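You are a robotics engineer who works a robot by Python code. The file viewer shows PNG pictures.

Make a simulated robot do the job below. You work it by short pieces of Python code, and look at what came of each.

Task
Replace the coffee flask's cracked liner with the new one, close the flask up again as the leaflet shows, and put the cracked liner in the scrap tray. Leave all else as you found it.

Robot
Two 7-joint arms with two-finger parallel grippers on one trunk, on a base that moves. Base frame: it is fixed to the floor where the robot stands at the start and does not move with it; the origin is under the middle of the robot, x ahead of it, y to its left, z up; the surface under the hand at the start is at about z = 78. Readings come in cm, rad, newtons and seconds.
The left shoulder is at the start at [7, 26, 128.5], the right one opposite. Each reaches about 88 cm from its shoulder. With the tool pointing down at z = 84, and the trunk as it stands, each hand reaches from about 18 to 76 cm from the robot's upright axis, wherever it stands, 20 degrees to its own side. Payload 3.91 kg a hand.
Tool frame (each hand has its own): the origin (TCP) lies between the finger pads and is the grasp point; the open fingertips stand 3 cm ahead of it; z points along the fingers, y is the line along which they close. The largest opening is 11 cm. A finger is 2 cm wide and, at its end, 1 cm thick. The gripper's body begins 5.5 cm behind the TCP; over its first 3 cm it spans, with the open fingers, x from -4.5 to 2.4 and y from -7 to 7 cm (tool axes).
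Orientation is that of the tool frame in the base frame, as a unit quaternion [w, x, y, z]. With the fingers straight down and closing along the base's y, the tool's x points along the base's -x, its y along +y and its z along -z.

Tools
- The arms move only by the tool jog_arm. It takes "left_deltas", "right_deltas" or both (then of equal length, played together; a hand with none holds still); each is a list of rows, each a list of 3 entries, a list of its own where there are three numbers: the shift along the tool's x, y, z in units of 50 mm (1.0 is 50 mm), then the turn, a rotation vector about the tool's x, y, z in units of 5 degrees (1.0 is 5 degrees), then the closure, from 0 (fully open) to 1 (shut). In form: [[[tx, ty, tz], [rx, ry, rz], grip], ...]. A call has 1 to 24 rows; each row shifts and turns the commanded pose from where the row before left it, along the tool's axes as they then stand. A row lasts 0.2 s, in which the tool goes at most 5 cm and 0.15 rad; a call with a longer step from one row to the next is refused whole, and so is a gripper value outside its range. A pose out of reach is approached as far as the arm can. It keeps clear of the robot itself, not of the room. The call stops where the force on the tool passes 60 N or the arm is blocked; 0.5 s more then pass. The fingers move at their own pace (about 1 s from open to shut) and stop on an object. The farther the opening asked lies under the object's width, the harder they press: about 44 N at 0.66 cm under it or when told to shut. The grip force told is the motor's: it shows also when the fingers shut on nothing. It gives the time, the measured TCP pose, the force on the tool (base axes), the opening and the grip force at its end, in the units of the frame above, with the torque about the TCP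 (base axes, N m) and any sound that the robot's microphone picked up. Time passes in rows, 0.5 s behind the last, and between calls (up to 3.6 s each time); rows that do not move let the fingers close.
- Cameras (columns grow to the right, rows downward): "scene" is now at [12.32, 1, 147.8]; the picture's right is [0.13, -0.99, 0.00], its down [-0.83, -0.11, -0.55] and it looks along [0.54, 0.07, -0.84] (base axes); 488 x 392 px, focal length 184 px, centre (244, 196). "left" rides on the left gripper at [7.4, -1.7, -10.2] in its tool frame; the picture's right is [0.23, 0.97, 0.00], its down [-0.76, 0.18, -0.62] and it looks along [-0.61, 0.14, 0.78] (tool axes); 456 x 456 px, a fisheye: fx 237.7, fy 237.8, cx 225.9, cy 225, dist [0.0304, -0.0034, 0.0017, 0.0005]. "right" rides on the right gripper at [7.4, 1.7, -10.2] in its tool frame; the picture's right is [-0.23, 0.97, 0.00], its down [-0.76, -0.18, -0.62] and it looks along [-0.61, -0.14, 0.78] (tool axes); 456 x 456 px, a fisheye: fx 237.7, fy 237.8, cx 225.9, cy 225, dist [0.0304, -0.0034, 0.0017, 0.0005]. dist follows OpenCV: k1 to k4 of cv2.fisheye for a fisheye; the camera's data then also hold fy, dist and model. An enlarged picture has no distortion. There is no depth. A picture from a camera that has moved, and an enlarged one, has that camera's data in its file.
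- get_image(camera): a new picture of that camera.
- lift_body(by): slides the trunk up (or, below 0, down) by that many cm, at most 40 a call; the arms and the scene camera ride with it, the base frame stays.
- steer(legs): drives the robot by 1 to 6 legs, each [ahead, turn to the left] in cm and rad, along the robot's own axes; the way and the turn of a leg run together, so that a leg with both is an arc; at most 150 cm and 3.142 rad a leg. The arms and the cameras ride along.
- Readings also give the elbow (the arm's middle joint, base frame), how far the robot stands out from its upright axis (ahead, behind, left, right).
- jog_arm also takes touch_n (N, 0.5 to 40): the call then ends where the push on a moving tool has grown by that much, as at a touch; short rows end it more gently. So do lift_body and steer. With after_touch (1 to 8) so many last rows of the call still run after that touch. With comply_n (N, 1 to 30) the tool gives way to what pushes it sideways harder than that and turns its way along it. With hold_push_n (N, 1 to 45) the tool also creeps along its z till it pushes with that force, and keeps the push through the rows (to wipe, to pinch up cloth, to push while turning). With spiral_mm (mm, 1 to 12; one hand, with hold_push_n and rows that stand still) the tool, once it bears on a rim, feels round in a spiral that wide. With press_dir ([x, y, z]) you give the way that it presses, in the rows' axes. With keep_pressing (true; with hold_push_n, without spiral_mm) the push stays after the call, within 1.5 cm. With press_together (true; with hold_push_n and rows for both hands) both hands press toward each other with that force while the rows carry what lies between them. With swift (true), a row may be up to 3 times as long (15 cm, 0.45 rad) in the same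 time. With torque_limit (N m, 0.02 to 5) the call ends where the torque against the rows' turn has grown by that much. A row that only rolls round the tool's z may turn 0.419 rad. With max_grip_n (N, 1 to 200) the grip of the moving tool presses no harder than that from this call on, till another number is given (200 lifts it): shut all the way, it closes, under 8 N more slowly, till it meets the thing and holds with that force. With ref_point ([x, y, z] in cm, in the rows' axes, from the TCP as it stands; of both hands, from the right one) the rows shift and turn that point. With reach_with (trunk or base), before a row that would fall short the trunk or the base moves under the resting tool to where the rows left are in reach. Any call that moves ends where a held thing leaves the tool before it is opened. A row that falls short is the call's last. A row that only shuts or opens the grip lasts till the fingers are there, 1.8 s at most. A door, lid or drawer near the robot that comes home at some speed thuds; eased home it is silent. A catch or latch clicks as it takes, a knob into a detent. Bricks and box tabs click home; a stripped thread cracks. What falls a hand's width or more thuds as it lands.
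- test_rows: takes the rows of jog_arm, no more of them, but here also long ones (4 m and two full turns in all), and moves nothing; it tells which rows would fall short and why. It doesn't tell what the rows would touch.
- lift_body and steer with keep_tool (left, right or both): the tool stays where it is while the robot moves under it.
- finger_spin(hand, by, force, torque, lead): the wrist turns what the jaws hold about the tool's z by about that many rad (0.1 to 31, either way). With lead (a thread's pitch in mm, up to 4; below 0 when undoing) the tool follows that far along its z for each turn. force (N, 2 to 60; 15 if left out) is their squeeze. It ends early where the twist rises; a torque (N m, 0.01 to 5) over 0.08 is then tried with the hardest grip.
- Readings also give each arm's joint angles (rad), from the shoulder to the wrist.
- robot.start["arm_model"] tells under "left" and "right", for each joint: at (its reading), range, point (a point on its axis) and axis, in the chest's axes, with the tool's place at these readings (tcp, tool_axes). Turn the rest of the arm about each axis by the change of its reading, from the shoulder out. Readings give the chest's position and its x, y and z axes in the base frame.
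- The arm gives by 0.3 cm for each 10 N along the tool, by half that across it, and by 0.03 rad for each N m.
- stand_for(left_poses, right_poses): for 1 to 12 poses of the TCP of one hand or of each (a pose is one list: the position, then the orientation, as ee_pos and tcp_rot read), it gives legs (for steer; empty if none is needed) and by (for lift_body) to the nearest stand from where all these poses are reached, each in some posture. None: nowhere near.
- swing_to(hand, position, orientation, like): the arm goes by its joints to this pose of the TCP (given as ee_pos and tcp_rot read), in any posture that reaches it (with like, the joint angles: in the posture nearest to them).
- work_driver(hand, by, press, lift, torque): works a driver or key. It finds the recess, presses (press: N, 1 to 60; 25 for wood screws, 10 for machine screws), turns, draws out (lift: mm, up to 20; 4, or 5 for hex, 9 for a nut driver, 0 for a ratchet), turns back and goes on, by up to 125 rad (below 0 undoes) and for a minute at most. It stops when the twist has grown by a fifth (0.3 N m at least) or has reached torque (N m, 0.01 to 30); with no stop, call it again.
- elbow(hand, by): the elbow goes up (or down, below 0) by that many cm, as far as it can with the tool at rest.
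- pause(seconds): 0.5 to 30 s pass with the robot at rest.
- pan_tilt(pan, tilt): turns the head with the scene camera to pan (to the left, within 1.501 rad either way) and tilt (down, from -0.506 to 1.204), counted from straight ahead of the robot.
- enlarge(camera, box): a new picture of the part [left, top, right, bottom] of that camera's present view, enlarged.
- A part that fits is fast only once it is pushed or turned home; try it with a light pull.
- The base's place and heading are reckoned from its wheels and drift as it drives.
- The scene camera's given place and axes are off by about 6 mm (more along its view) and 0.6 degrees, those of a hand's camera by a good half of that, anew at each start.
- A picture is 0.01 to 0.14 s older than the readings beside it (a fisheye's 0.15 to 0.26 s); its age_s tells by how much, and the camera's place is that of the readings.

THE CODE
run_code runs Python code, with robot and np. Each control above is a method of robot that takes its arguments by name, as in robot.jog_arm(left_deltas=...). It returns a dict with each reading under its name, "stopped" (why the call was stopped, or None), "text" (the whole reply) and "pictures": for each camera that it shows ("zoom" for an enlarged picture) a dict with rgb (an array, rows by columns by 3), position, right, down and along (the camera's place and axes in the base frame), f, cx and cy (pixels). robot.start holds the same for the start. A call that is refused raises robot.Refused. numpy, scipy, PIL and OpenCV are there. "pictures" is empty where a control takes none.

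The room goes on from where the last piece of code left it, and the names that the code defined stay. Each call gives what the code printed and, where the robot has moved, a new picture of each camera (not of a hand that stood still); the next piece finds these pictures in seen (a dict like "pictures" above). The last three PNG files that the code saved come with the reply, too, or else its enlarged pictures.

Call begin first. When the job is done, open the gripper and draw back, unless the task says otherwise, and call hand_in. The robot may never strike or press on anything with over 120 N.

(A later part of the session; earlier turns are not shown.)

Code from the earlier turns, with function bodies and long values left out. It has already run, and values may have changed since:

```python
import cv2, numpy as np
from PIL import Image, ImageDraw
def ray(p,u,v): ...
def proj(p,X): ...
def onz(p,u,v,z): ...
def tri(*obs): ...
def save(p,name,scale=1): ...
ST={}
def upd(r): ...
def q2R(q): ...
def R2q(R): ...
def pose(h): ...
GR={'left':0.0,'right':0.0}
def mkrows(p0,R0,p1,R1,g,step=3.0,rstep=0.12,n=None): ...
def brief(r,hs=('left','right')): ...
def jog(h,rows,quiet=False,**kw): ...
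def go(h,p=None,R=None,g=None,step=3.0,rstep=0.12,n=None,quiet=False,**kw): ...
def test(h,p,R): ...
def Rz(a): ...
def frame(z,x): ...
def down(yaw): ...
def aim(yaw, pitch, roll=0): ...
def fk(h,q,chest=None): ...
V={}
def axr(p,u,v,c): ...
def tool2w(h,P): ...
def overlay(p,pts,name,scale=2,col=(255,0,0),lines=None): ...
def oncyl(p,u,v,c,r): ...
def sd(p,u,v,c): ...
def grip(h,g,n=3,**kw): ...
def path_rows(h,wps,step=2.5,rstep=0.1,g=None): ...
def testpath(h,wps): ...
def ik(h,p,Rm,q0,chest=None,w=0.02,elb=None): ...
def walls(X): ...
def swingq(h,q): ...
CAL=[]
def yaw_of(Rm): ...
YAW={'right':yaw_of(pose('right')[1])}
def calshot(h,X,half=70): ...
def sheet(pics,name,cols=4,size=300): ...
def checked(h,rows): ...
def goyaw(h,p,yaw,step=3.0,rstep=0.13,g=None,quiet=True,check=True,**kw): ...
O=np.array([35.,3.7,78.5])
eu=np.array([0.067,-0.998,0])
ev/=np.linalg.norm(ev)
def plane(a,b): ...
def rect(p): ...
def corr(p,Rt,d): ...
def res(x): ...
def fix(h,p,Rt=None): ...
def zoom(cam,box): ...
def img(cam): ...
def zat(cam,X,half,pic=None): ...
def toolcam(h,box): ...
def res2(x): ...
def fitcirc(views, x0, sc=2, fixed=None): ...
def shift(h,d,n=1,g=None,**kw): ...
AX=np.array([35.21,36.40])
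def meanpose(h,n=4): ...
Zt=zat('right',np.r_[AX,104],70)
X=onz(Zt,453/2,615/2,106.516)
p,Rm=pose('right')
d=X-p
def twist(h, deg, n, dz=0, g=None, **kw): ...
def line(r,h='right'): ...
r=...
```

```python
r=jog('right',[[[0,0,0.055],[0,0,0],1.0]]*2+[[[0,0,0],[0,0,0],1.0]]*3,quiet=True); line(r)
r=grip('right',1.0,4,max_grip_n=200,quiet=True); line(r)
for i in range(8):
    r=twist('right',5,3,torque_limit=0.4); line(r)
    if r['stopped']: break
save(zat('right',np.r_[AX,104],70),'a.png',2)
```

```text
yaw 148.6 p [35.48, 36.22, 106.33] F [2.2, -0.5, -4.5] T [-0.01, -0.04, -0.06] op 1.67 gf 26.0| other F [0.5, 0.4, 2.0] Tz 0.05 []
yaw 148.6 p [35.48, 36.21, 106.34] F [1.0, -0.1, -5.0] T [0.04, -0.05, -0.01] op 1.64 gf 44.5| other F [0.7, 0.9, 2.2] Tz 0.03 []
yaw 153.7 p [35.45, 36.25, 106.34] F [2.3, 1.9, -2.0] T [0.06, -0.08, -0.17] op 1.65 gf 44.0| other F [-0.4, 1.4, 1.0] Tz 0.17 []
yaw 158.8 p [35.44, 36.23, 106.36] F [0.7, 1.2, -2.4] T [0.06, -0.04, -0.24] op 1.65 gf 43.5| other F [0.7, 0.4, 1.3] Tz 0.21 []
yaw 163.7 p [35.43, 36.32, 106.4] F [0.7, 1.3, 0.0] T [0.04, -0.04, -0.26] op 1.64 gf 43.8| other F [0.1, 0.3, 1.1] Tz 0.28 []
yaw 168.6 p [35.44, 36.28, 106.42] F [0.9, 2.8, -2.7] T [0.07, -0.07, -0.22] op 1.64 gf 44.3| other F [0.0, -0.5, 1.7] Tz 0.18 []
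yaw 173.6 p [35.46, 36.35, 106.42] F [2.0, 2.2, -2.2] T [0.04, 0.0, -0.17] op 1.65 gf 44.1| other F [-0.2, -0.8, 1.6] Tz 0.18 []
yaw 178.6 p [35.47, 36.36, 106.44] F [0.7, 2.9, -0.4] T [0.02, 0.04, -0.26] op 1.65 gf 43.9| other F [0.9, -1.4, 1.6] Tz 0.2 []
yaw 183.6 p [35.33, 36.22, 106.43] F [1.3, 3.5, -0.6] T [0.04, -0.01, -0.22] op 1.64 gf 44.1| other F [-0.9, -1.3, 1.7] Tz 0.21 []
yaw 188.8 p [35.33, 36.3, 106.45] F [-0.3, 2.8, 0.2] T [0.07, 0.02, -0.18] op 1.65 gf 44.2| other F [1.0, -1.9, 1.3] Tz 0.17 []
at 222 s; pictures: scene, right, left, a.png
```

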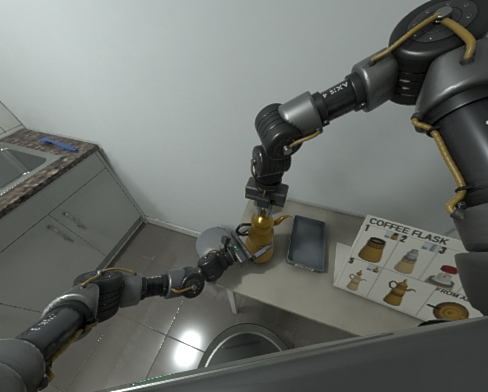

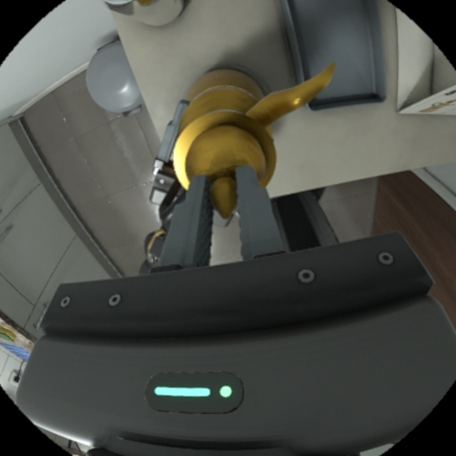

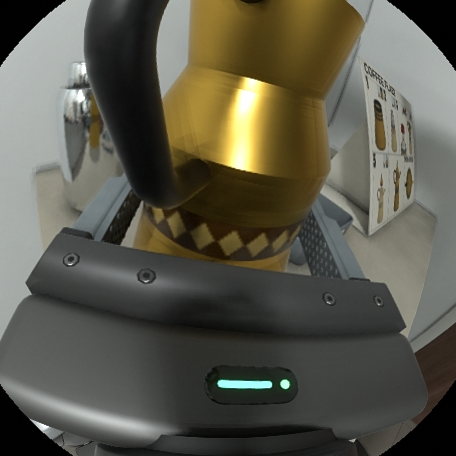

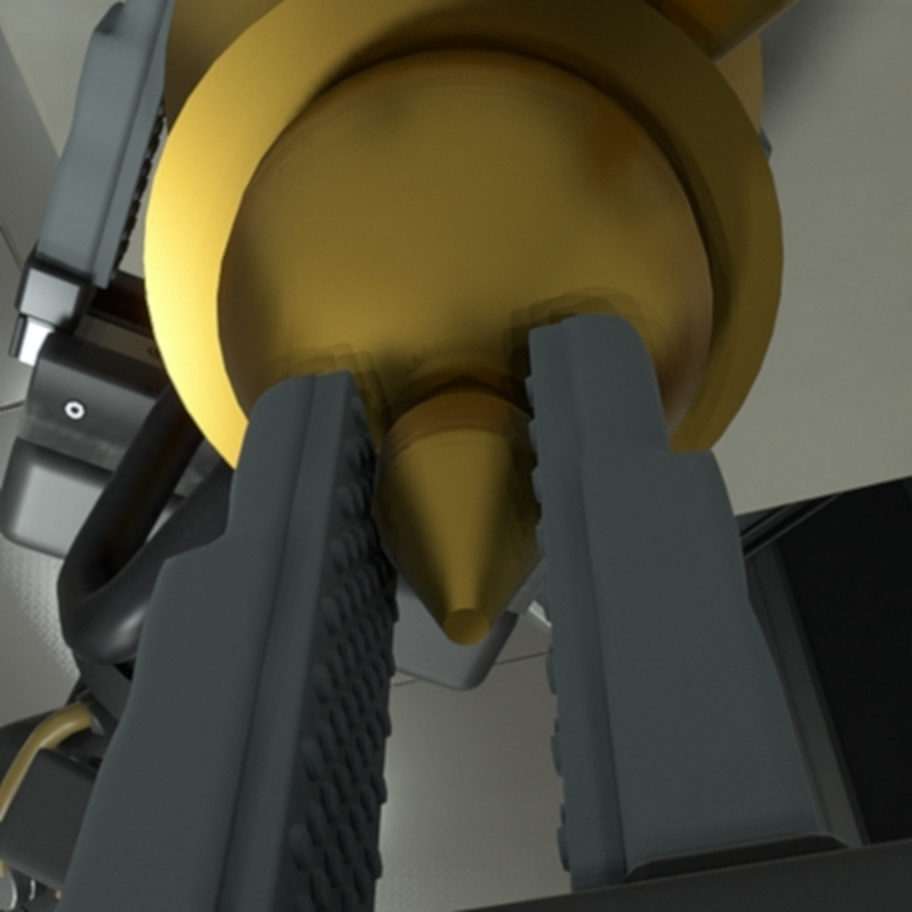

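```python
r=grip('right',0.6,4,quiet=True)
r=goyaw('right',np.r_[AX,114],170,step=2)
r=goyaw('right',(34,14,110),60)
test('right',[30,8,100],down(30))
test('right',[30,10,98],down(345))
print(ST['right_joint angles'])
V['r3']=img('right')
```

```text
Traceback (most recent call last):
  File "code60", line 4, in <module>
    r=goyaw('right',(34,14,110),60)
  File "code44", line 11, in goyaw
    if check: checked(h,path_rows(h,wps,max(step,4.5),0.3,g))
              ~~~~~~~^^^^^^^^^^^^^^^^^^^^^^^^^^^^^^^^^^^^^^^^
  File "code44", line 5, in checked
    if 'every row is in reach' not in t: raise RuntimeError(t)
                                         ^^^^^^^^^^^^^^^^^^^^^
RuntimeError: right hand would fall short: row 6, 7 (row 6: joint 3, 4 at its end (1 is at the shoulder); short by 0.8 cm and 0.07 rad; the last pose is in reach with the trunk moved by 10.0 cm; with reach_with the robot looks for a place from which the rows are in reach)
at 226 s; pictures: scene, right, left
```

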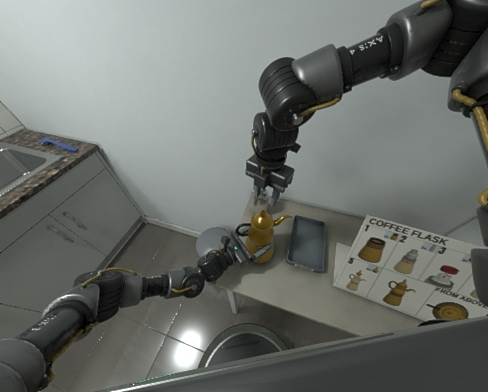

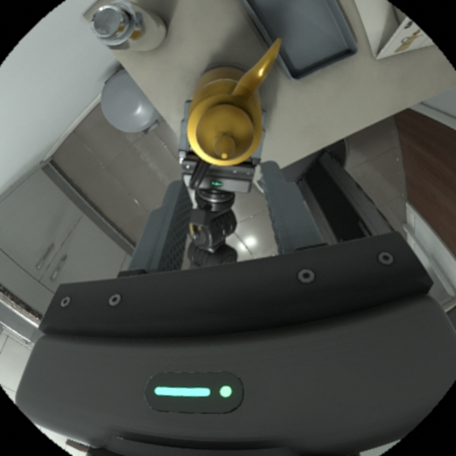

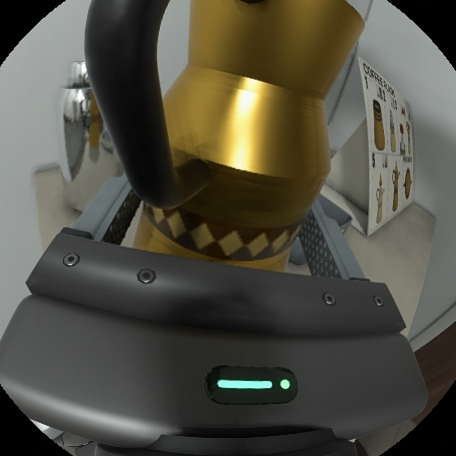

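```python
def rectc(p,a0,a1,b0,b1,sc=60):
    A,B=np.meshgrid(np.arange(a0,a1,1/sc),np.arange(b1,b0,-1/sc))
    X=O+np.outer(A.ravel(),eu)+np.outer(B.ravel(),ev)
    uv=proj(p,X).astype(np.float32)-0.5
    return cv2.remap(np.asarray(p['rgb']).astype(np.uint8),uv[:,0].reshape(A.shape),uv[:,1].reshape(A.shape),cv2.INTER_CUBIC)
a=rectc(CAL[8][2],-1,12,0,15); b=rectc(CAL[11][2],-1,12,0,15)
Image.fromarray(np.clip(np.hstack([a,b]).astype(float)*1.7,0,255).astype(np.uint8)).save('a.png')
z=zat('scene',[37.5,-1,84],24); save(z,'b.png',2)
z=zat('scene',[47,-26,96],34); save(z,'c.png',2)
```

```text
at 226 s; pictures: a.png, b.png, c.png
```

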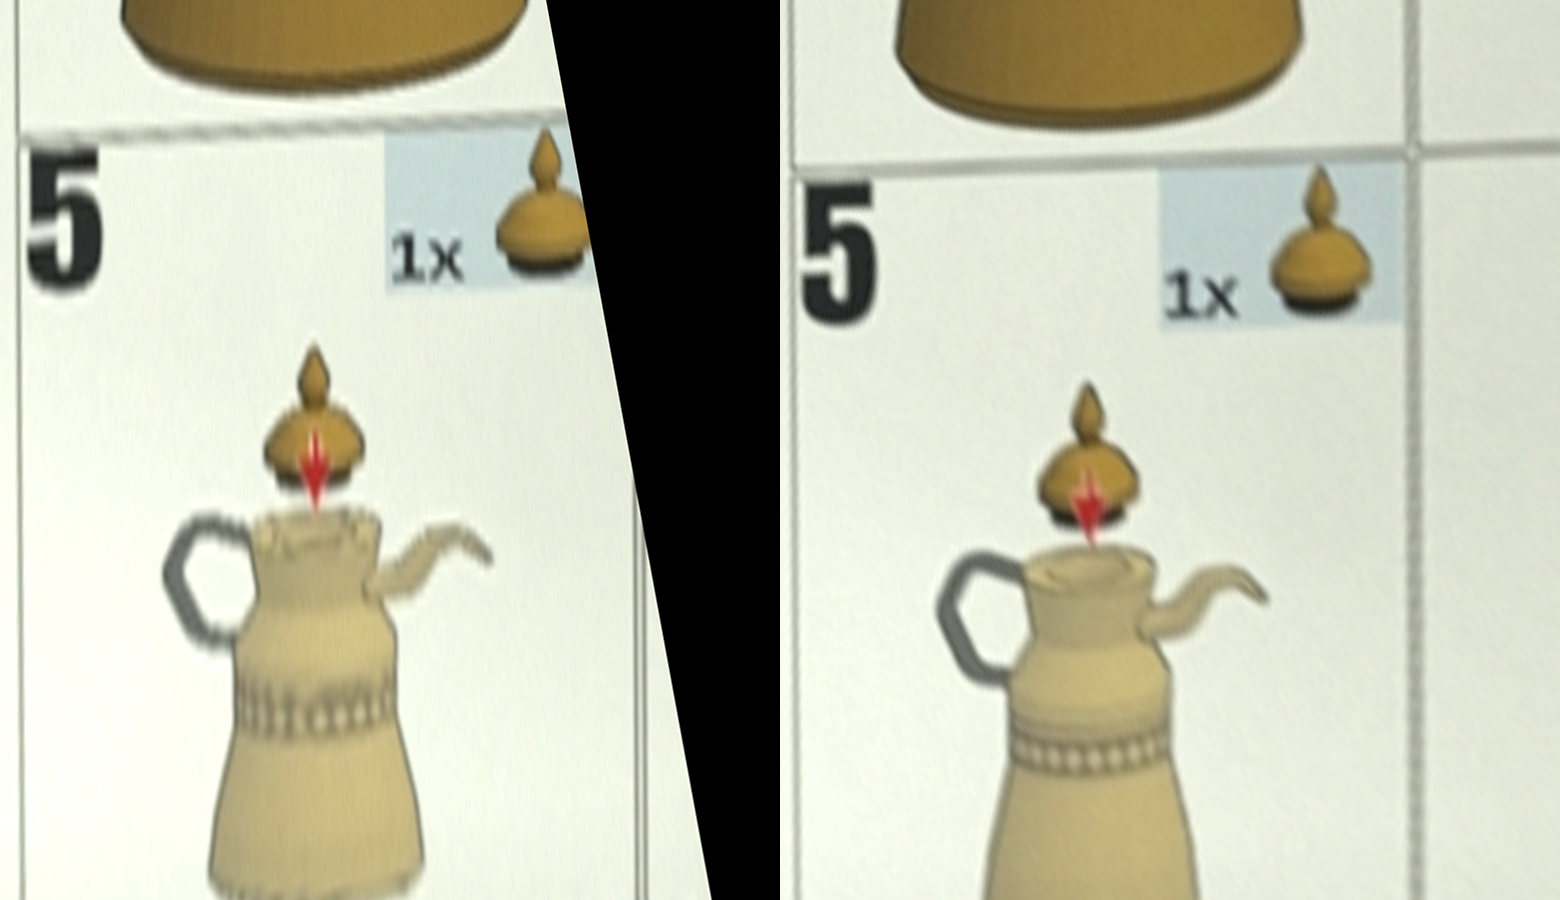

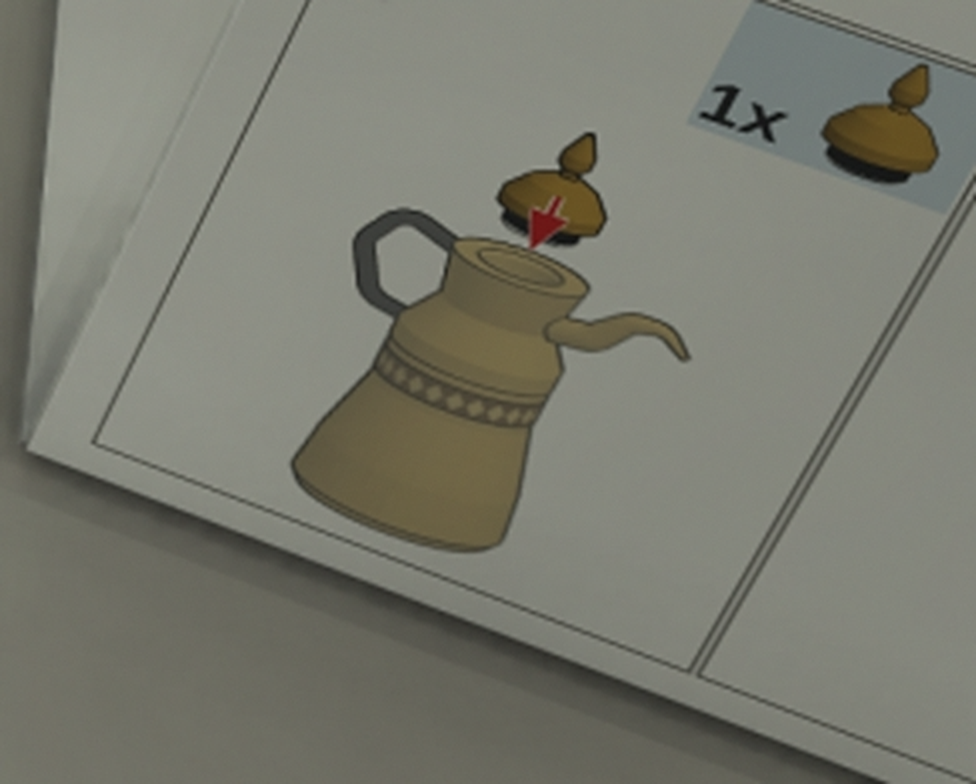

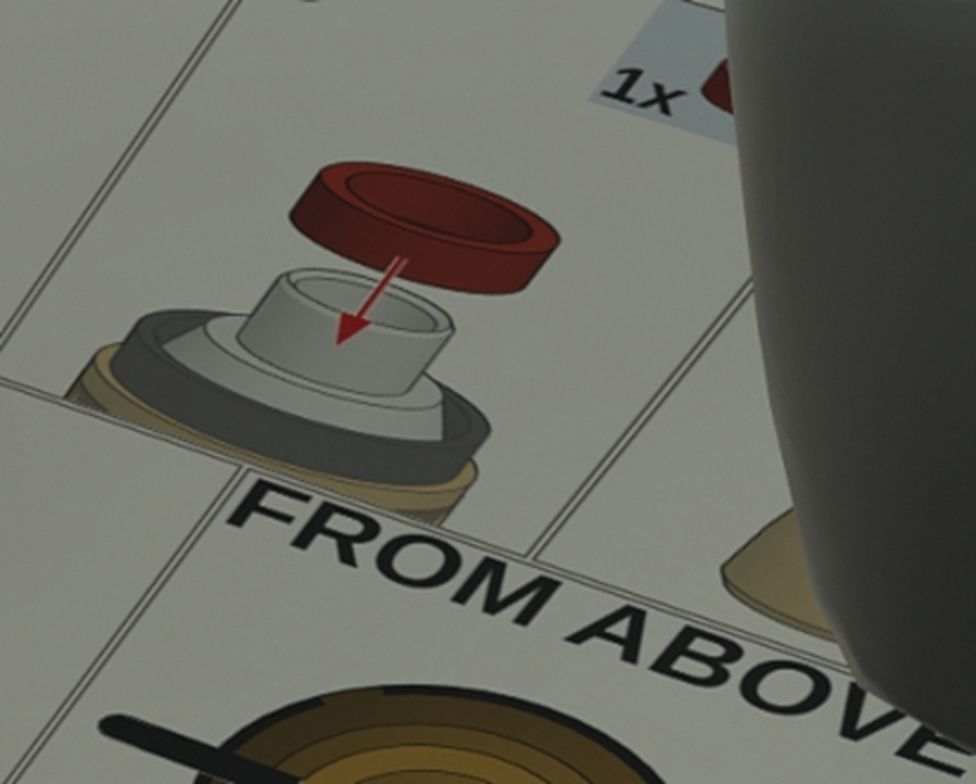

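```python
AX=np.array([35.28,36.30])
r=goyaw('right',np.r_[AX,112],60,g=0.38)
r=goyaw('right',np.r_[AX,103.6],60,step=1.0,touch_n=4,quiet=False)
r=shift('right',[0,0,-1.3],13,touch_n=3)
save(zat('right',np.r_[AX,102],80),'a.png',2)
```

```text
right p [35.55, 36.3, 103.56] q [0.001, -0.5, 0.866, -0.001] F [-0.3, -0.1, -0.4] T [-0.03, 0.04, 0.02] open 6.83 gf 0.0 elb [45.09, 17.67, 139.86] j [1.817, 0.253, -2.019, 1.929, -1.133, 0.093, 2.791]
  > right joints allow a turn about the tool's z of: [0.175, -5.934]
STOPPED: stopped in row 12 (right hand): the force on the tool changed by as much as was asked; the commanded pose now lies on the row's line, as far along as the tool got
right p [35.48, 36.35, 102.69] q [0.001, -0.5, 0.866, -0.001] F [0.1, 0.1, 0.5] T [0.02, 0.05, 0.02] open 6.83 gf 0.0 elb [45.35, 17.25, 138.86] j [1.799, 0.25, -2.025, 1.92, -1.129, 0.077, 2.786]
  > right joints allow a turn about the tool's z of: [0.175, -5.934]
  > stopped in row 12 (right hand): the force on the tool changed by as much as was asked; the commanded pose now lies on the row's line, as far along as the tool got
at 236 s; pictures: scene, right, left, a.png
```

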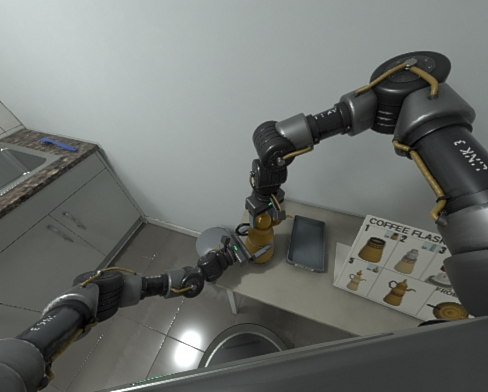

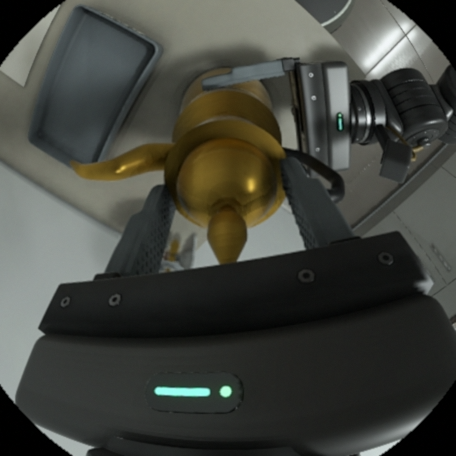

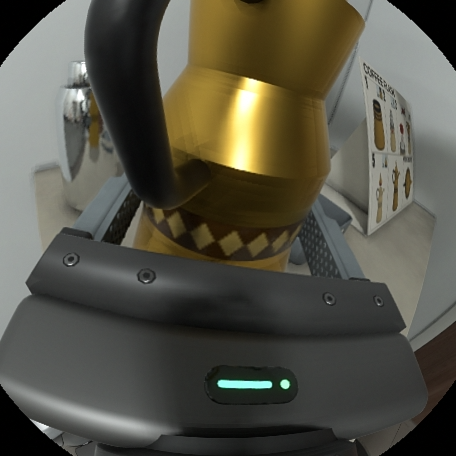

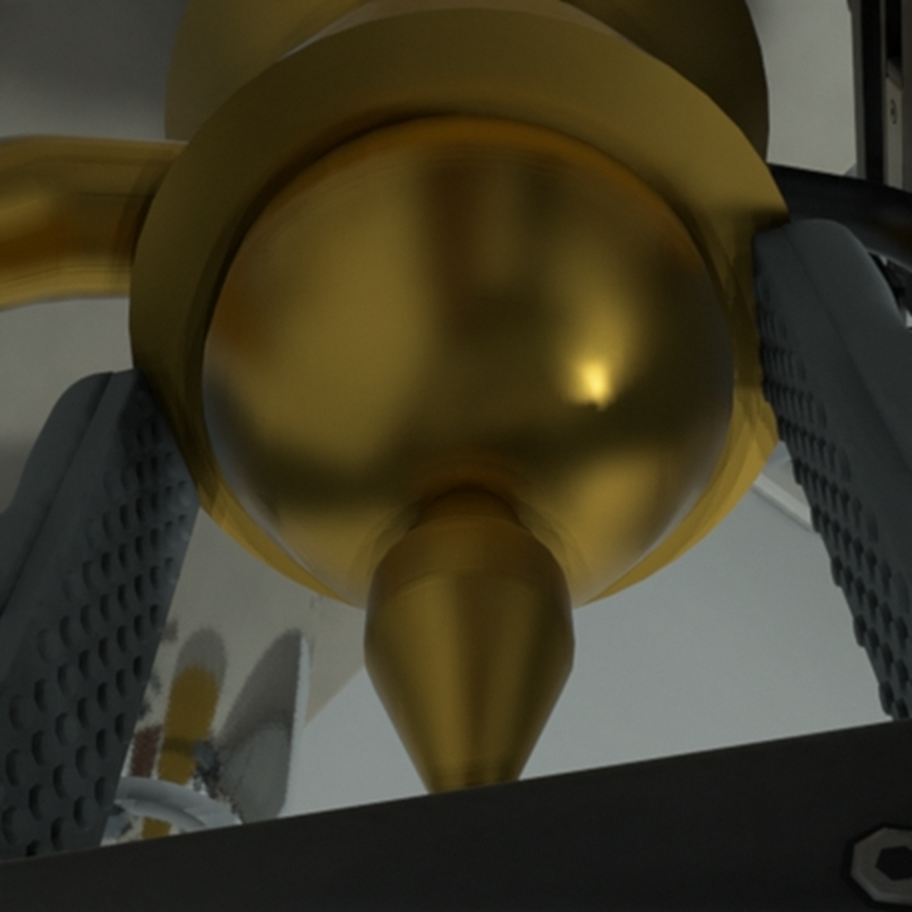

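```python
Zt=zat('right',np.r_[AX,102],80); save(Zt,'a.png',2)
x,e=fitcirc([(Zt,[(203,385),(735,385),(470,116),(290,178),(650,175)])],[35.3,36.3,100.1,2.95],fixed={2:100.1}); p,Rm=pose('right'); print(x,e,Rm.T@(x[:3]-p))
d=x[:3]-p; d[2]=0.12
r=shift('right',d,1,quiet=True)
r=grip('right',1.0,6,quiet=True); line(r)
SP0=pose('right')
for i in range(6):
    r=twist('right',3,3,torque_limit=0.7); line(r)
    if r['stopped']: break
```

```text
[ 35.238  36.478 100.1     3.009] [ 0.01 -0.01 -0.01 -0.01  0.01] [0.012 0.281 2.589]
yaw 60.0 p [35.13, 36.26, 102.79] F [2.5, -1.1, 0.3] T [-0.12, -0.12, 0.01] op 5.65 gf 43.4| other F [-0.8, 1.1, 1.5] Tz 0.01 []
yaw 62.2 p [35.15, 36.3, 102.79] F [2.1, -0.1, 1.3] T [-0.04, 0.02, -0.34] op 5.65 gf 43.8| other F [0.3, 2.3, 0.1] Tz 0.3 []
yaw 65.3 p [35.14, 36.31, 102.79] F [2.4, 1.1, 3.7] T [-0.02, 0.0, -0.35] op 5.65 gf 43.6| other F [-0.3, 1.3, 0.2] Tz 0.18 []
yaw 68.2 p [35.14, 36.3, 102.8] F [2.8, 0.4, 3.7] T [-0.01, 0.0, -0.37] op 5.64 gf 44.1| other F [-0.3, 1.2, 1.5] Tz 0.35 []
yaw 71.0 p [35.12, 36.3, 102.8] F [2.3, -0.8, 4.3] T [-0.02, 0.04, -0.31] op 5.64 gf 43.9| other F [-0.2, 1.9, 0.2] Tz 0.34 []
yaw 74.2 p [35.13, 36.3, 102.8] F [3.5, -0.1, 4.3] T [0.03, -0.01, -0.29] op 5.64 gf 44.1| other F [-0.4, 1.8, 0.1] Tz 0.31 []
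yaw 77.5 p [35.14, 36.3, 102.81] F [0.1, -2.0, 2.0] T [0.01, 0.0, -0.23] op 5.64 gf 44.4| other F [-0.4, 1.6, 0.0] Tz 0.33 []
at 243 s; pictures: scene, right, left, a.png
```

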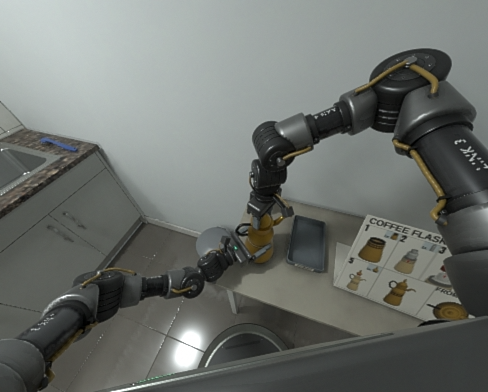

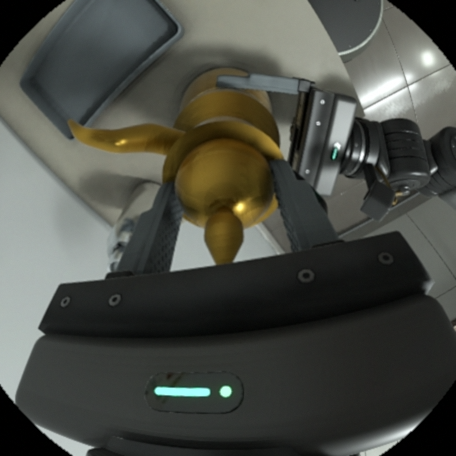

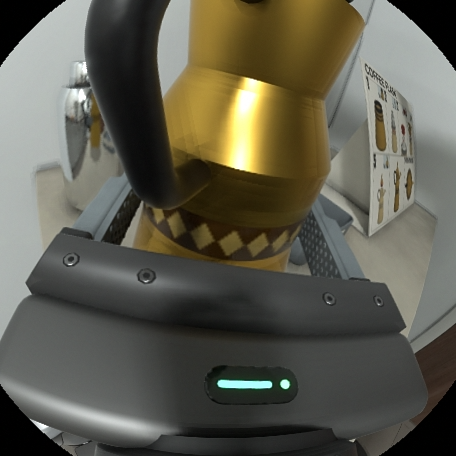

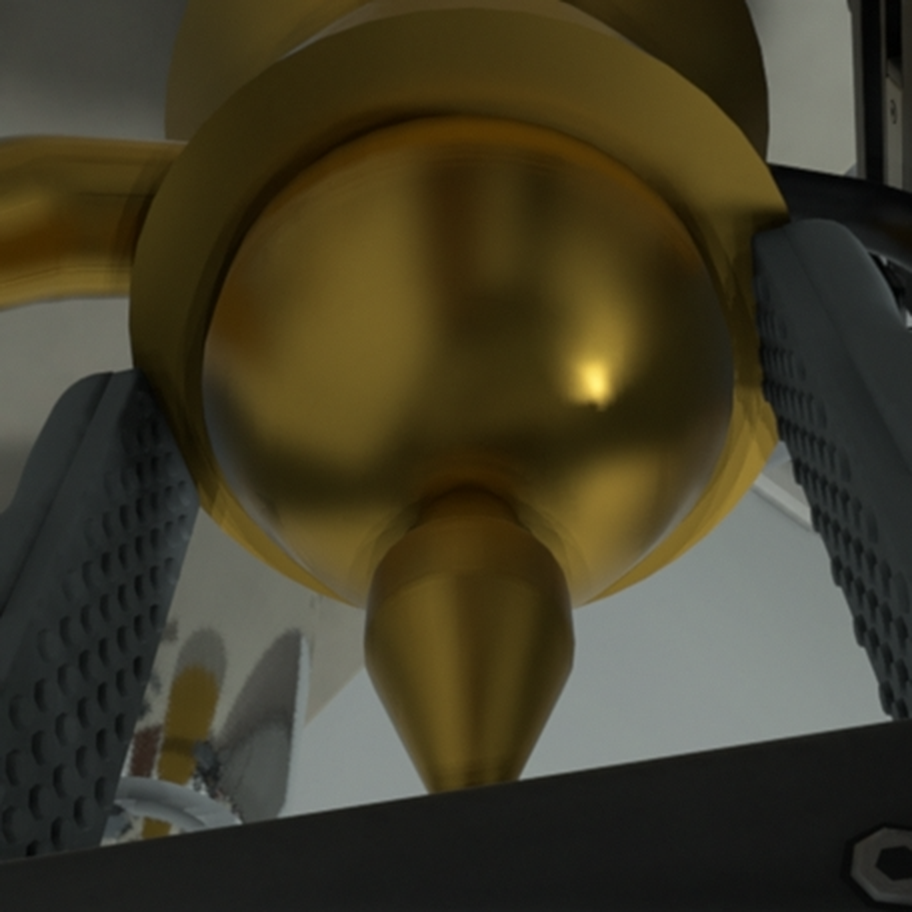

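```python
LOG=[]
def screwstep(h,deg,pitch,f0=0,k=0.012,tl=0.8,n=None,lat=0.006):
    F=np.array(ST[h+'_contact_force']); _,Rm=pose(h)
    n=n or max(2,int(np.ceil(abs(deg)/5)))
    dz=pitch*deg/360+np.clip(k*(F[2]-f0),-0.15,0.15)
    dl=np.r_[np.clip(lat*F[:2],-0.05,0.05),0]
    rows=[];Rc=Rm.copy()
    for i in range(n):
        rows.append([(Rc.T@(dl+[0,0,dz])/5/n).tolist(),[0,0,-deg/5/n],float(GR[h])]); Rc=Rc@Rz(-deg/n)
    r=jog(h,rows,quiet=True,**({'torque_limit':tl} if tl else {}))
    y1=yaw_of(pose(h)[1]); YAW[h]=y1+360*round((YAW[h]+deg/2-y1)/360)
    LOG.append((YAW[h],r[h+'_ee_pos'][2],r[h+'_contact_force'][2],r[h+'_torque'][2]))
    return r
for i in range(10):
    r=screwstep('right',15,0.3,f0=-1); line(r)
    if r['stopped']: break
save(zat('right',np.r_[AX,102],80),'a.png',2)
```

```text
yaw 92.9 p [35.14, 36.3, 102.82] F [-0.3, -1.7, -0.7] T [0.0, 0.02, -0.05] op 5.64 gf 43.9| other F [1.5, 2.8, -0.6] Tz 0.23 []
yaw 107.8 p [35.13, 36.28, 102.84] F [1.1, 0.1, 1.2] T [-0.04, 0.03, -0.04] op 5.64 gf 43.6| other F [0.4, 1.5, -0.2] Tz 0.15 []
yaw 122.7 p [35.11, 36.44, 102.8] F [0.2, -1.3, -0.3] T [0.02, -0.02, -0.02] op 5.64 gf 44.0| other F [0.8, 2.0, -0.4] Tz 0.07 []
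yaw 137.8 p [35.11, 36.45, 102.82] F [-1.6, -1.7, 0.3] T [0.05, 0.02, -0.04] op 5.64 gf 43.7| other F [1.0, 1.3, 0.6] Tz 0.2 []
yaw 152.8 p [35.09, 36.44, 102.83] F [2.0, 0.9, -0.4] T [0.03, -0.01, -0.02] op 5.64 gf 43.6| other F [0.1, 1.6, -0.5] Tz 0.1 []
yaw 167.6 p [35.06, 36.4, 102.85] F [2.1, -1.2, -1.8] T [-0.01, -0.04, -0.03] op 5.64 gf 43.9| other F [-0.8, 0.6, 1.3] Tz 0.01 []
yaw 183.0 p [35.11, 36.37, 102.86] F [2.3, -0.8, -0.4] T [0.1, 0.02, -0.07] op 5.64 gf 43.4| other F [-0.7, 2.3, 0.3] Tz 0.02 []
yaw 197.8 p [35.06, 36.38, 102.89] F [2.3, -0.9, -0.2] T [-0.01, -0.07, -0.03] op 5.64 gf 43.5| other F [-0.4, 1.7, -0.2] Tz 0.03 []
yaw 212.8 p [35.13, 36.49, 102.84] F [0.1, -2.6, -3.3] T [0.04, 0.03, -0.01] op 5.64 gf 43.9| other F [0.4, 0.4, -0.1] Tz 0.05 []
yaw 227.8 p [35.15, 36.5, 102.86] F [-0.6, -3.1, 0.0] T [0.07, 0.11, -0.02] op 5.64 gf 44.1| other F [-0.1, 2.9, 0.6] Tz 0.08 []
at 253 s; pictures: scene, right, left, a.png
```

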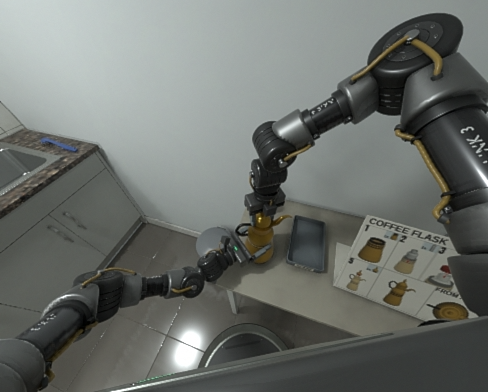

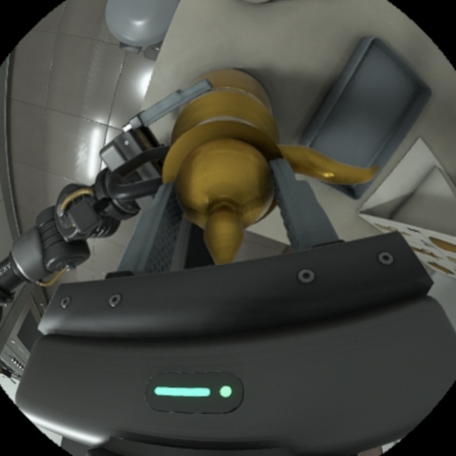

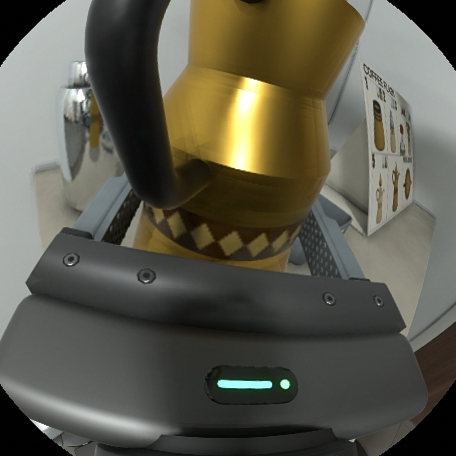

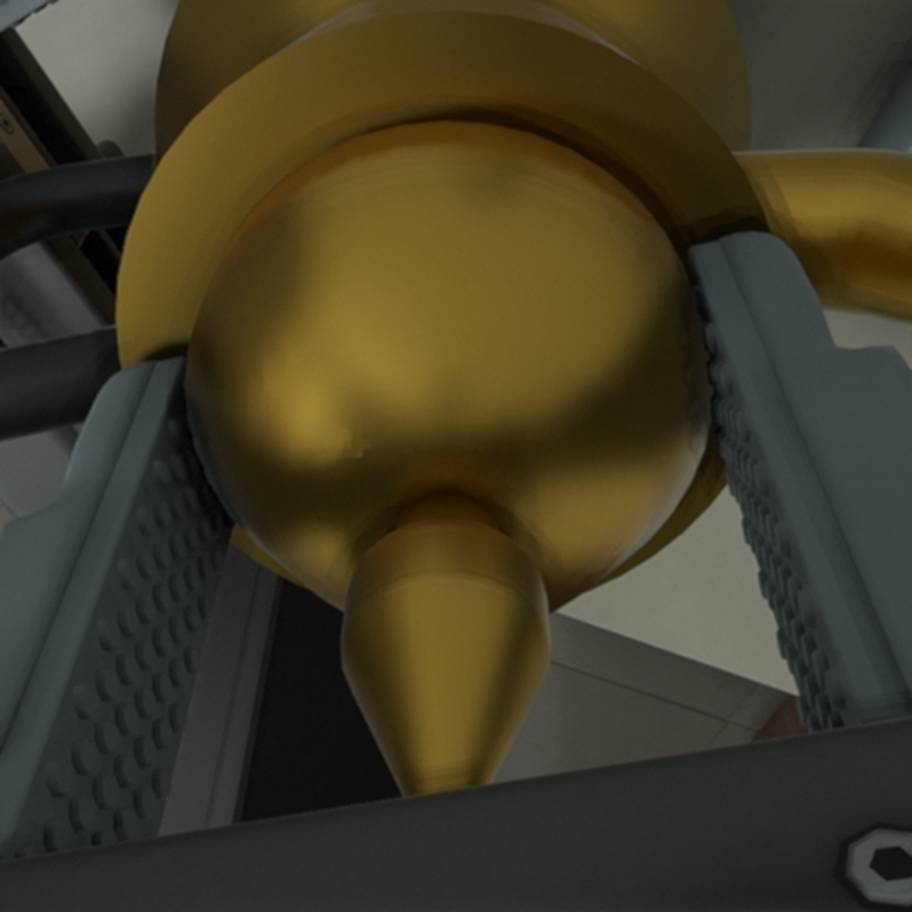

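```python
while YAW['right']<372:
    r=screwstep('right',15,0.3,f0=-5); line(r)
    if r['stopped'] or 'out of reach' in r['text']: break
print(ST['right_joint angles'])
```

```text
yaw 242.8 p [35.08, 36.46, 102.88] F [2.8, -1.5, -2.6] T [0.0, -0.03, -0.05] op 5.64 gf 43.4| other F [-0.6, 1.6, 0.8] Tz 0.03 []
yaw 257.9 p [35.1, 36.45, 102.89] F [2.3, -2.4, -6.0] T [-0.03, -0.01, 0.01] op 5.64 gf 43.9| other F [-1.5, 2.1, 0.2] Tz 0.04 []
yaw 273.0 p [35.23, 36.34, 102.97] F [2.7, -1.8, -1.4] T [-0.03, 0.04, -0.04] op 5.64 gf 43.7| other F [-2.2, 1.7, 0.9] Tz 0.06 []
yaw 288.0 p [35.22, 36.33, 102.99] F [3.3, -1.2, -1.9] T [0.0, -0.01, -0.04] op 5.64 gf 43.7| other F [-0.4, 1.1, 1.7] Tz 0.04 []
yaw 302.9 p [35.28, 36.35, 103.0] F [1.1, -0.4, -5.5] T [-0.01, 0.15, -0.04] op 5.64 gf 43.8| other F [-0.7, 0.4, 1.4] Tz 0.06 []
yaw 317.8 p [35.2, 36.35, 103.22] F [1.9, -0.2, -5.7] T [-0.09, 0.11, -0.01] op 5.64 gf 43.7| other F [-2.2, 1.2, 2.2] Tz 0.04 []
yaw 332.6 p [35.24, 36.36, 103.23] F [1.8, -1.0, -5.3] T [-0.17, 0.09, -0.01] op 5.64 gf 43.8| other F [-0.7, 0.3, 1.8] Tz 0.05 []
yaw 347.7 p [35.15, 36.43, 103.04] F [2.7, -1.6, -2.5] T [-0.18, -0.06, -0.04] op 5.64 gf 43.6| other F [-0.3, 0.6, 1.0] Tz 0.07 []
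yaw 363.2 p [35.15, 36.45, 103.05] F [0.3, -0.8, -6.4] T [-0.06, 0.02, -0.04] op 5.64 gf 43.5| other F [0.3, 0.7, 1.5] Tz 0.05 []
yaw 377.7 p [35.17, 36.44, 103.07] F [1.2, 1.2, -6.2] T [-0.02, -0.02, -0.03] op 5.64 gf 43.9| other F [-0.5, 0.4, 0.5] Tz -0.03 []
[1.957, 0.161, -2.258, 1.95, -0.869, 0.143, -2.691]
at 263 s; pictures: scene, right, left
```

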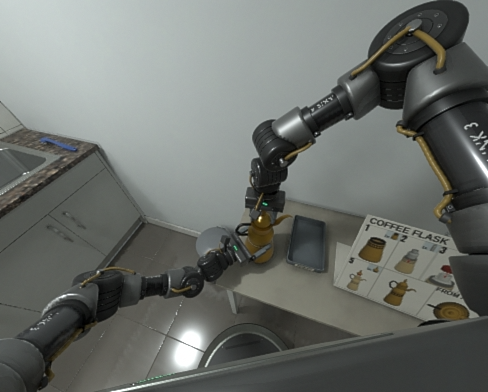

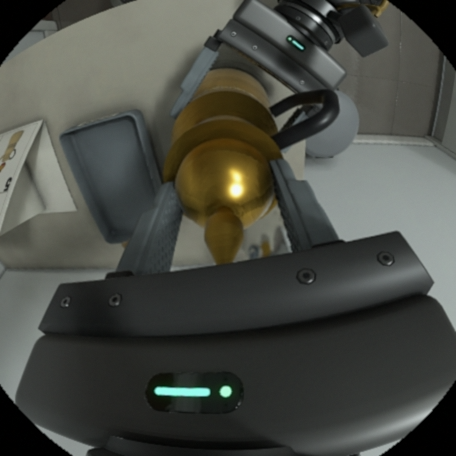

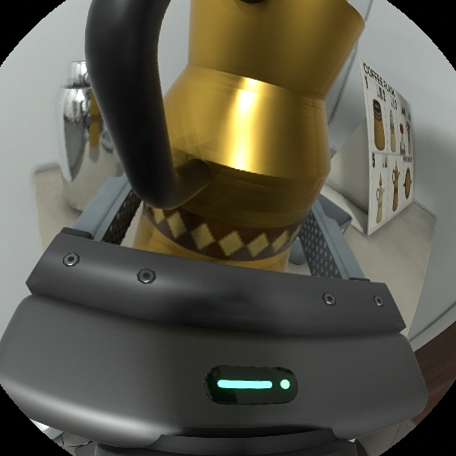

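```python
TURN={'stopper':318}
def rewind(h,yaw,gopen,gshut=1.0):
    r=grip(h,gopen,3,quiet=True)
    d=yaw-YAW[h]; n=int(np.ceil(abs(d)/16))
    y0=YAW[h]; r=jog(h,[[[0,0,0],[0,0,-d/5/n],float(gopen)]]*n,quiet=True,torque_limit=0.3)
    y1=yaw_of(pose(h)[1]); YAW[h]=y1+360*round((yaw-y1)/360); line(r)
    if r['stopped']: raise RuntimeError('rewind stopped')
    r=grip(h,gshut,4,quiet=True); line(r); return r
r=shift('right',[0,0,-0.12],1,quiet=True)
r=rewind('right',62,0.37)
y0=YAW['right']; z0=ST['right_ee_pos'][2]
while YAW['right']<372:
    r=screwstep('right',15,0.3,f0=-5); line(r)
    if r['stopped'] or 'out of reach' in r['text'] or r['right_ee_pos'][2]>z0+0.3*(YAW['right']-y0)/360+0.45: break
TURN['stopper']+=YAW['right']-y0; print(TURN)
```

```text
yaw 62.1 p [35.33, 36.42, 103.04] F [0.8, 0.3, 0.4] T [-0.02, 0.01, 0.01] op 6.93 gf 0.0| other F [1.4, 0.5, 1.1] Tz 0.06 []
yaw 62.1 p [35.35, 36.44, 103.04] F [-0.3, -0.5, 1.3] T [0.0, 0.03, 0.02] op 5.64 gf 44.0| other F [1.4, 1.4, 0.1] Tz 0.13 []
yaw 77.2 p [35.34, 36.45, 103.06] F [0.6, 0.3, -3.2] T [0.05, -0.02, -0.02] op 5.64 gf 43.8| other F [0.6, -0.4, 0.0] Tz 0.21 []
yaw 91.9 p [35.33, 36.45, 103.08] F [-0.9, -0.4, -1.5] T [0.02, 0.0, -0.06] op 5.64 gf 44.2| other F [0.8, -1.0, -0.5] Tz 0.02 []
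yaw 107.4 p [35.31, 36.47, 103.03] F [-0.7, -1.1, -4.1] T [-0.02, 0.02, -0.03] op 5.64 gf 43.8| other F [0.6, 0.1, 1.0] Tz 0.02 []
yaw 122.1 p [35.36, 36.45, 103.06] F [-2.4, -0.1, -3.4] T [-0.01, 0.01, -0.06] op 5.64 gf 44.1| other F [2.1, 1.1, 0.9] Tz 0.06 []
yaw 136.9 p [35.2, 36.49, 103.1] F [-3.1, 1.9, -5.0] T [0.04, -0.02, -0.02] op 5.64 gf 43.6| other F [1.3, -0.7, 3.5] Tz 0.02 []
yaw 152.2 p [35.18, 36.54, 103.11] F [-3.0, -0.5, -3.4] T [0.01, 0.03, 0.03] op 5.64 gf 44.6| other F [0.8, -0.1, 2.2] Tz 0.01 []
yaw 167.4 p [35.29, 36.4, 103.11] F [-1.7, -0.4, -3.4] T [0.01, -0.03, -0.04] op 5.64 gf 43.9| other F [1.1, 0.1, 0.7] Tz 0.1 []
yaw 181.8 p [35.32, 36.4, 103.14] F [-1.7, -1.1, -2.8] T [-0.01, -0.07, -0.05] op 5.64 gf 43.8| other F [1.7, 1.1, 1.0] Tz 0.05 []
yaw 197.1 p [35.29, 36.36, 103.15] F [-1.8, -0.5, -6.1] T [0.03, -0.03, -0.02] op 5.64 gf 44.1| other F [1.0, 0.7, 1.6] Tz 0.06 []
yaw 212.0 p [35.15, 36.39, 103.22] F [-1.1, -1.8, -4.3] T [-0.1, 0.18, -0.05] op 5.64 gf 43.6| other F [1.8, 1.1, 0.3] Tz 0.06 []
yaw 226.9 p [35.2, 36.42, 103.24] F [-0.2, -2.3, -2.3] T [-0.03, -0.01, -0.02] op 5.64 gf 44.2| other F [0.0, 2.5, 1.1] Tz 0.12 []
yaw 242.0 p [35.2, 36.41, 103.26] F [-0.9, -1.4, -10.1] T [-0.1, 0.16, 0.02] op 5.64 gf 43.6| other F [1.9, 1.7, 1.9] Tz 0.04 []
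yaw 257.1 p [35.19, 36.38, 103.27] F [-0.3, -3.0, -5.5] T [-0.09, 0.22, -0.07] op 5.64 gf 43.9| other F [1.8, 1.8, 0.9] Tz 0.06 []
yaw 271.8 p [35.34, 36.4, 103.26] F [0.0, -2.2, -5.1] T [-0.13, 0.21, -0.08] op 5.64 gf 44.4| other F [0.7, 0.3, 1.0] Tz 0.11 []
yaw 287.0 p [35.22, 36.43, 103.25] F [1.2, -2.2, -1.6] T [-0.14, 0.19, -0.01] op 5.64 gf 44.0| other F [0.4, 3.1, 1.9] Tz -0.02 []
yaw 302.3 p [35.2, 36.41, 103.34] F [0.4, -1.5, -1.2] T [-0.14, 0.18, -0.04] op 5.64 gf 44.1| other F [0.8, 1.7, 1.2] Tz 0.02 []
yaw 317.3 p [35.22, 36.43, 103.36] F [0.2, -1.2, -4.6] T [-0.13, 0.25, -0.06] op 5.64 gf 44.4| other F [-1.7, 1.4, 0.9] Tz 0.07 []
yaw 332.0 p [35.2, 36.4, 103.38] F [0.6, 0.8, -6.3] T [-0.1, 0.15, -0.04] op 5.64 gf 43.7| other F [-0.1, -0.5, 0.1] Tz 0.06 []
yaw 346.9 p [35.22, 36.44, 103.39] F [1.1, -1.0, -4.8] T [-0.04, 0.06, -0.06] op 5.64 gf 44.0| other F [-0.7, -0.2, 1.3] Tz -0.01 []
yaw 362.1 p [35.29, 36.38, 103.36] F [-0.1, -1.2, -4.7] T [-0.09, 0.12, -0.03] op 5.64 gf 44.5| other F [1.0, 0.5, 0.5] Tz -0.09 []
yaw 377.1 p [35.28, 36.39, 103.38] F [0.5, 1.4, -6.1] T [-0.03, -0.05, -0.02] op 5.64 gf 43.8| other F [-0.1, 0.1, 2.1] Tz -0.09 []
{'stopper': np.float64(633.0311726016365)}
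at 291 s; pictures: scene, left
```

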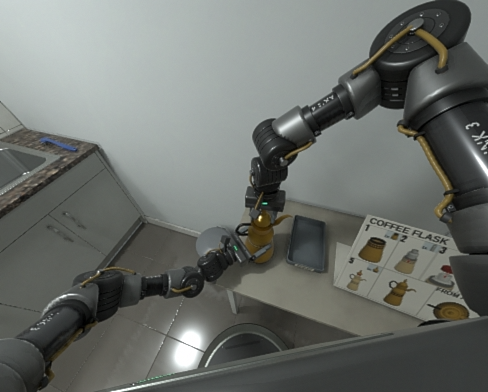

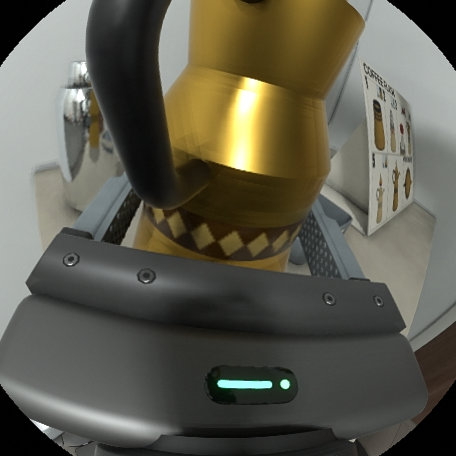

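```python
r=shift('right',[0,0,-0.15],1,quiet=True)
r=rewind('right',62,0.37)
y0=YAW['right']; z0=ST['right_ee_pos'][2]
while YAW['right']<372:
    r=screwstep('right',15,0.33,f0=-5,k=0.02); line(r)
    if r['stopped'] or 'out of reach' in r['text'] or r['right_ee_pos'][2]>z0+0.33*(YAW['right']-y0)/360+0.35: break
TURN['stopper']+=YAW['right']-y0; print(TURN)
save(zat('right',np.r_[AX,102],80),'a.png',2)
```

```text
yaw 61.8 p [35.2, 36.36, 103.43] F [-0.5, -0.5, -0.9] T [0.02, 0.03, 0.01] op 6.92 gf 0.0| other F [0.8, 1.0, 0.1] Tz -0.04 []
yaw 61.8 p [35.32, 36.54, 103.39] F [-0.9, -0.3, 0.6] T [-0.02, -0.01, 0.0] op 5.63 gf 44.3| other F [0.6, 2.1, 0.7] Tz 0.04 []
yaw 76.9 p [35.31, 36.54, 103.41] F [0.9, 0.4, -3.7] T [0.02, -0.07, -0.04] op 5.63 gf 44.5| other F [-1.3, 0.5, 1.2] Tz 0.07 []
yaw 91.8 p [35.33, 36.55, 103.43] F [-1.2, -0.4, -2.1] T [-0.07, -0.07, -0.03] op 5.63 gf 43.7| other F [0.5, 1.2, 1.4] Tz -0.03 []
yaw 107.0 p [35.25, 36.4, 103.49] F [-0.7, -1.2, -2.6] T [0.0, 0.02, -0.04] op 5.63 gf 44.1| other F [-0.3, 0.7, 1.1] Tz 0.07 []
yaw 121.7 p [35.22, 36.37, 103.5] F [0.2, 0.0, -6.6] T [0.07, -0.05, -0.07] op 5.63 gf 43.6| other F [-0.7, 0.1, 0.3] Tz 0.12 []
yaw 136.9 p [35.2, 36.36, 103.52] F [2.6, 1.0, -2.7] T [0.07, -0.05, -0.03] op 5.63 gf 44.2| other F [-0.5, -0.3, 1.2] Tz 0.02 []
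yaw 151.8 p [35.3, 36.38, 103.85] F [0.2, -0.2, -1.5] T [0.01, -0.04, 0.04] op 5.63 gf 43.9| other F [0.9, 0.6, 0.8] Tz 0.08 []
{'stopper': np.float64(723.0415422660335)}
at 304 s; pictures: scene, right, left, a.png
```

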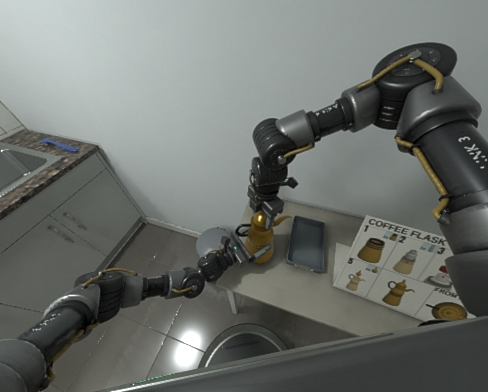

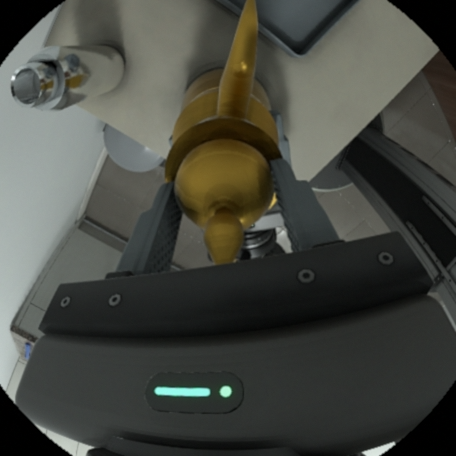

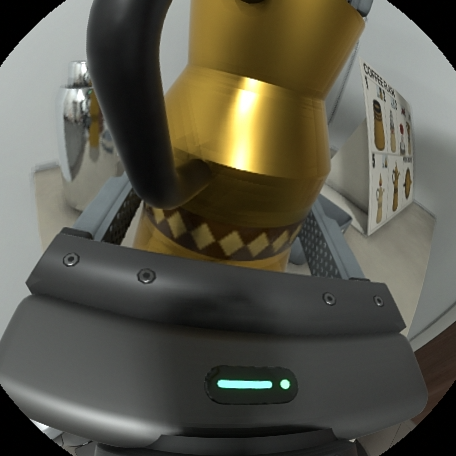

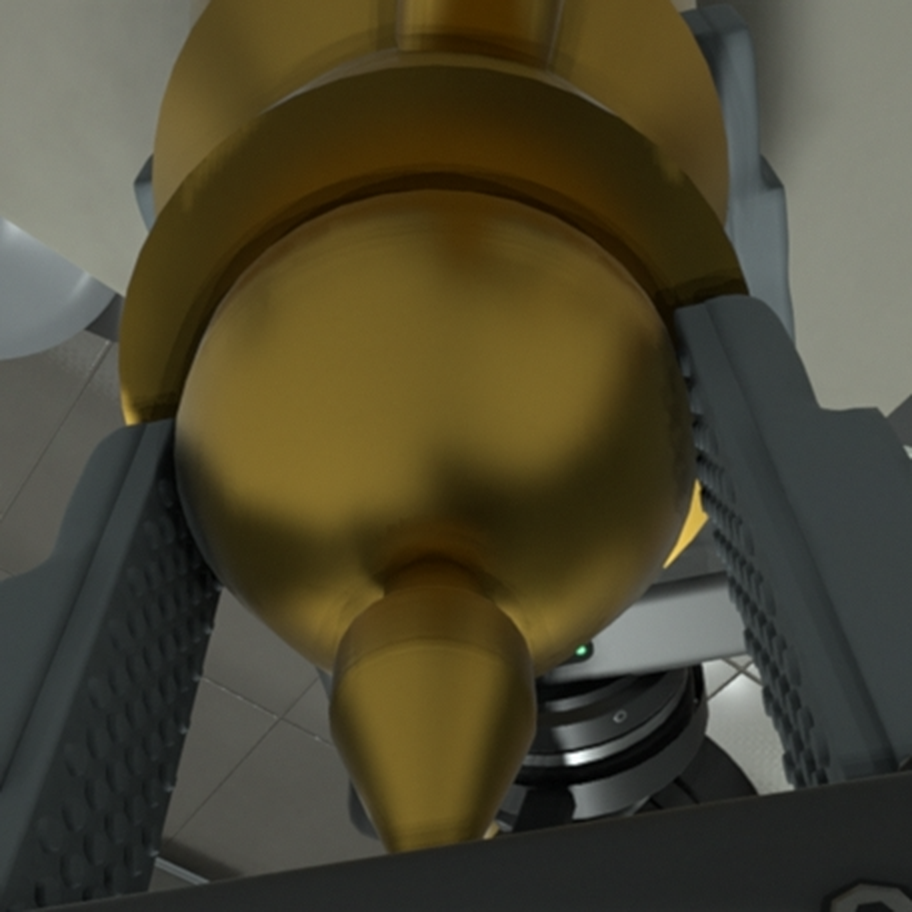

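```python
STP_rel=(pose('right'),YAW['right'])
r=shift('right',[0,0,3],12,touch_n=5)
if not r['stopped']:
    r=shift('right',[0,0,3],3,touch_n=5)
save(zat('scene',np.r_[AX,103],35),'a.png',2)
save(zat('right',np.r_[AX,100],80),'b.png',2)
```

```text
right p [35.23, 36.36, 106.73] q [-0.001, 0.971, -0.241, 0.0] F [-0.3, -0.6, -1.5] T [0.0, 0.0, 0.0] open 5.63 gf 43.4 elb [44.57, 16.57, 142.84] j [1.883, 0.257, -2.011, 1.957, -1.129, 0.148, 1.206]
  > right joints allow a turn about the tool's z of: [1.745, -4.363]
right p [35.24, 36.45, 109.68] q [-0.002, 0.971, -0.241, -0.001] F [0.0, -0.3, 0.4] T [0.01, 0.02, -0.01] open 5.63 gf 44.2 elb [44.13, 16.05, 145.1] j [1.95, 0.262, -1.993, 1.969, -1.136, 0.213, 1.216]
  > right joints allow a turn about the tool's z of: [1.745, -4.363]
at 309 s; pictures: scene, right, left, a.png, b.png
```

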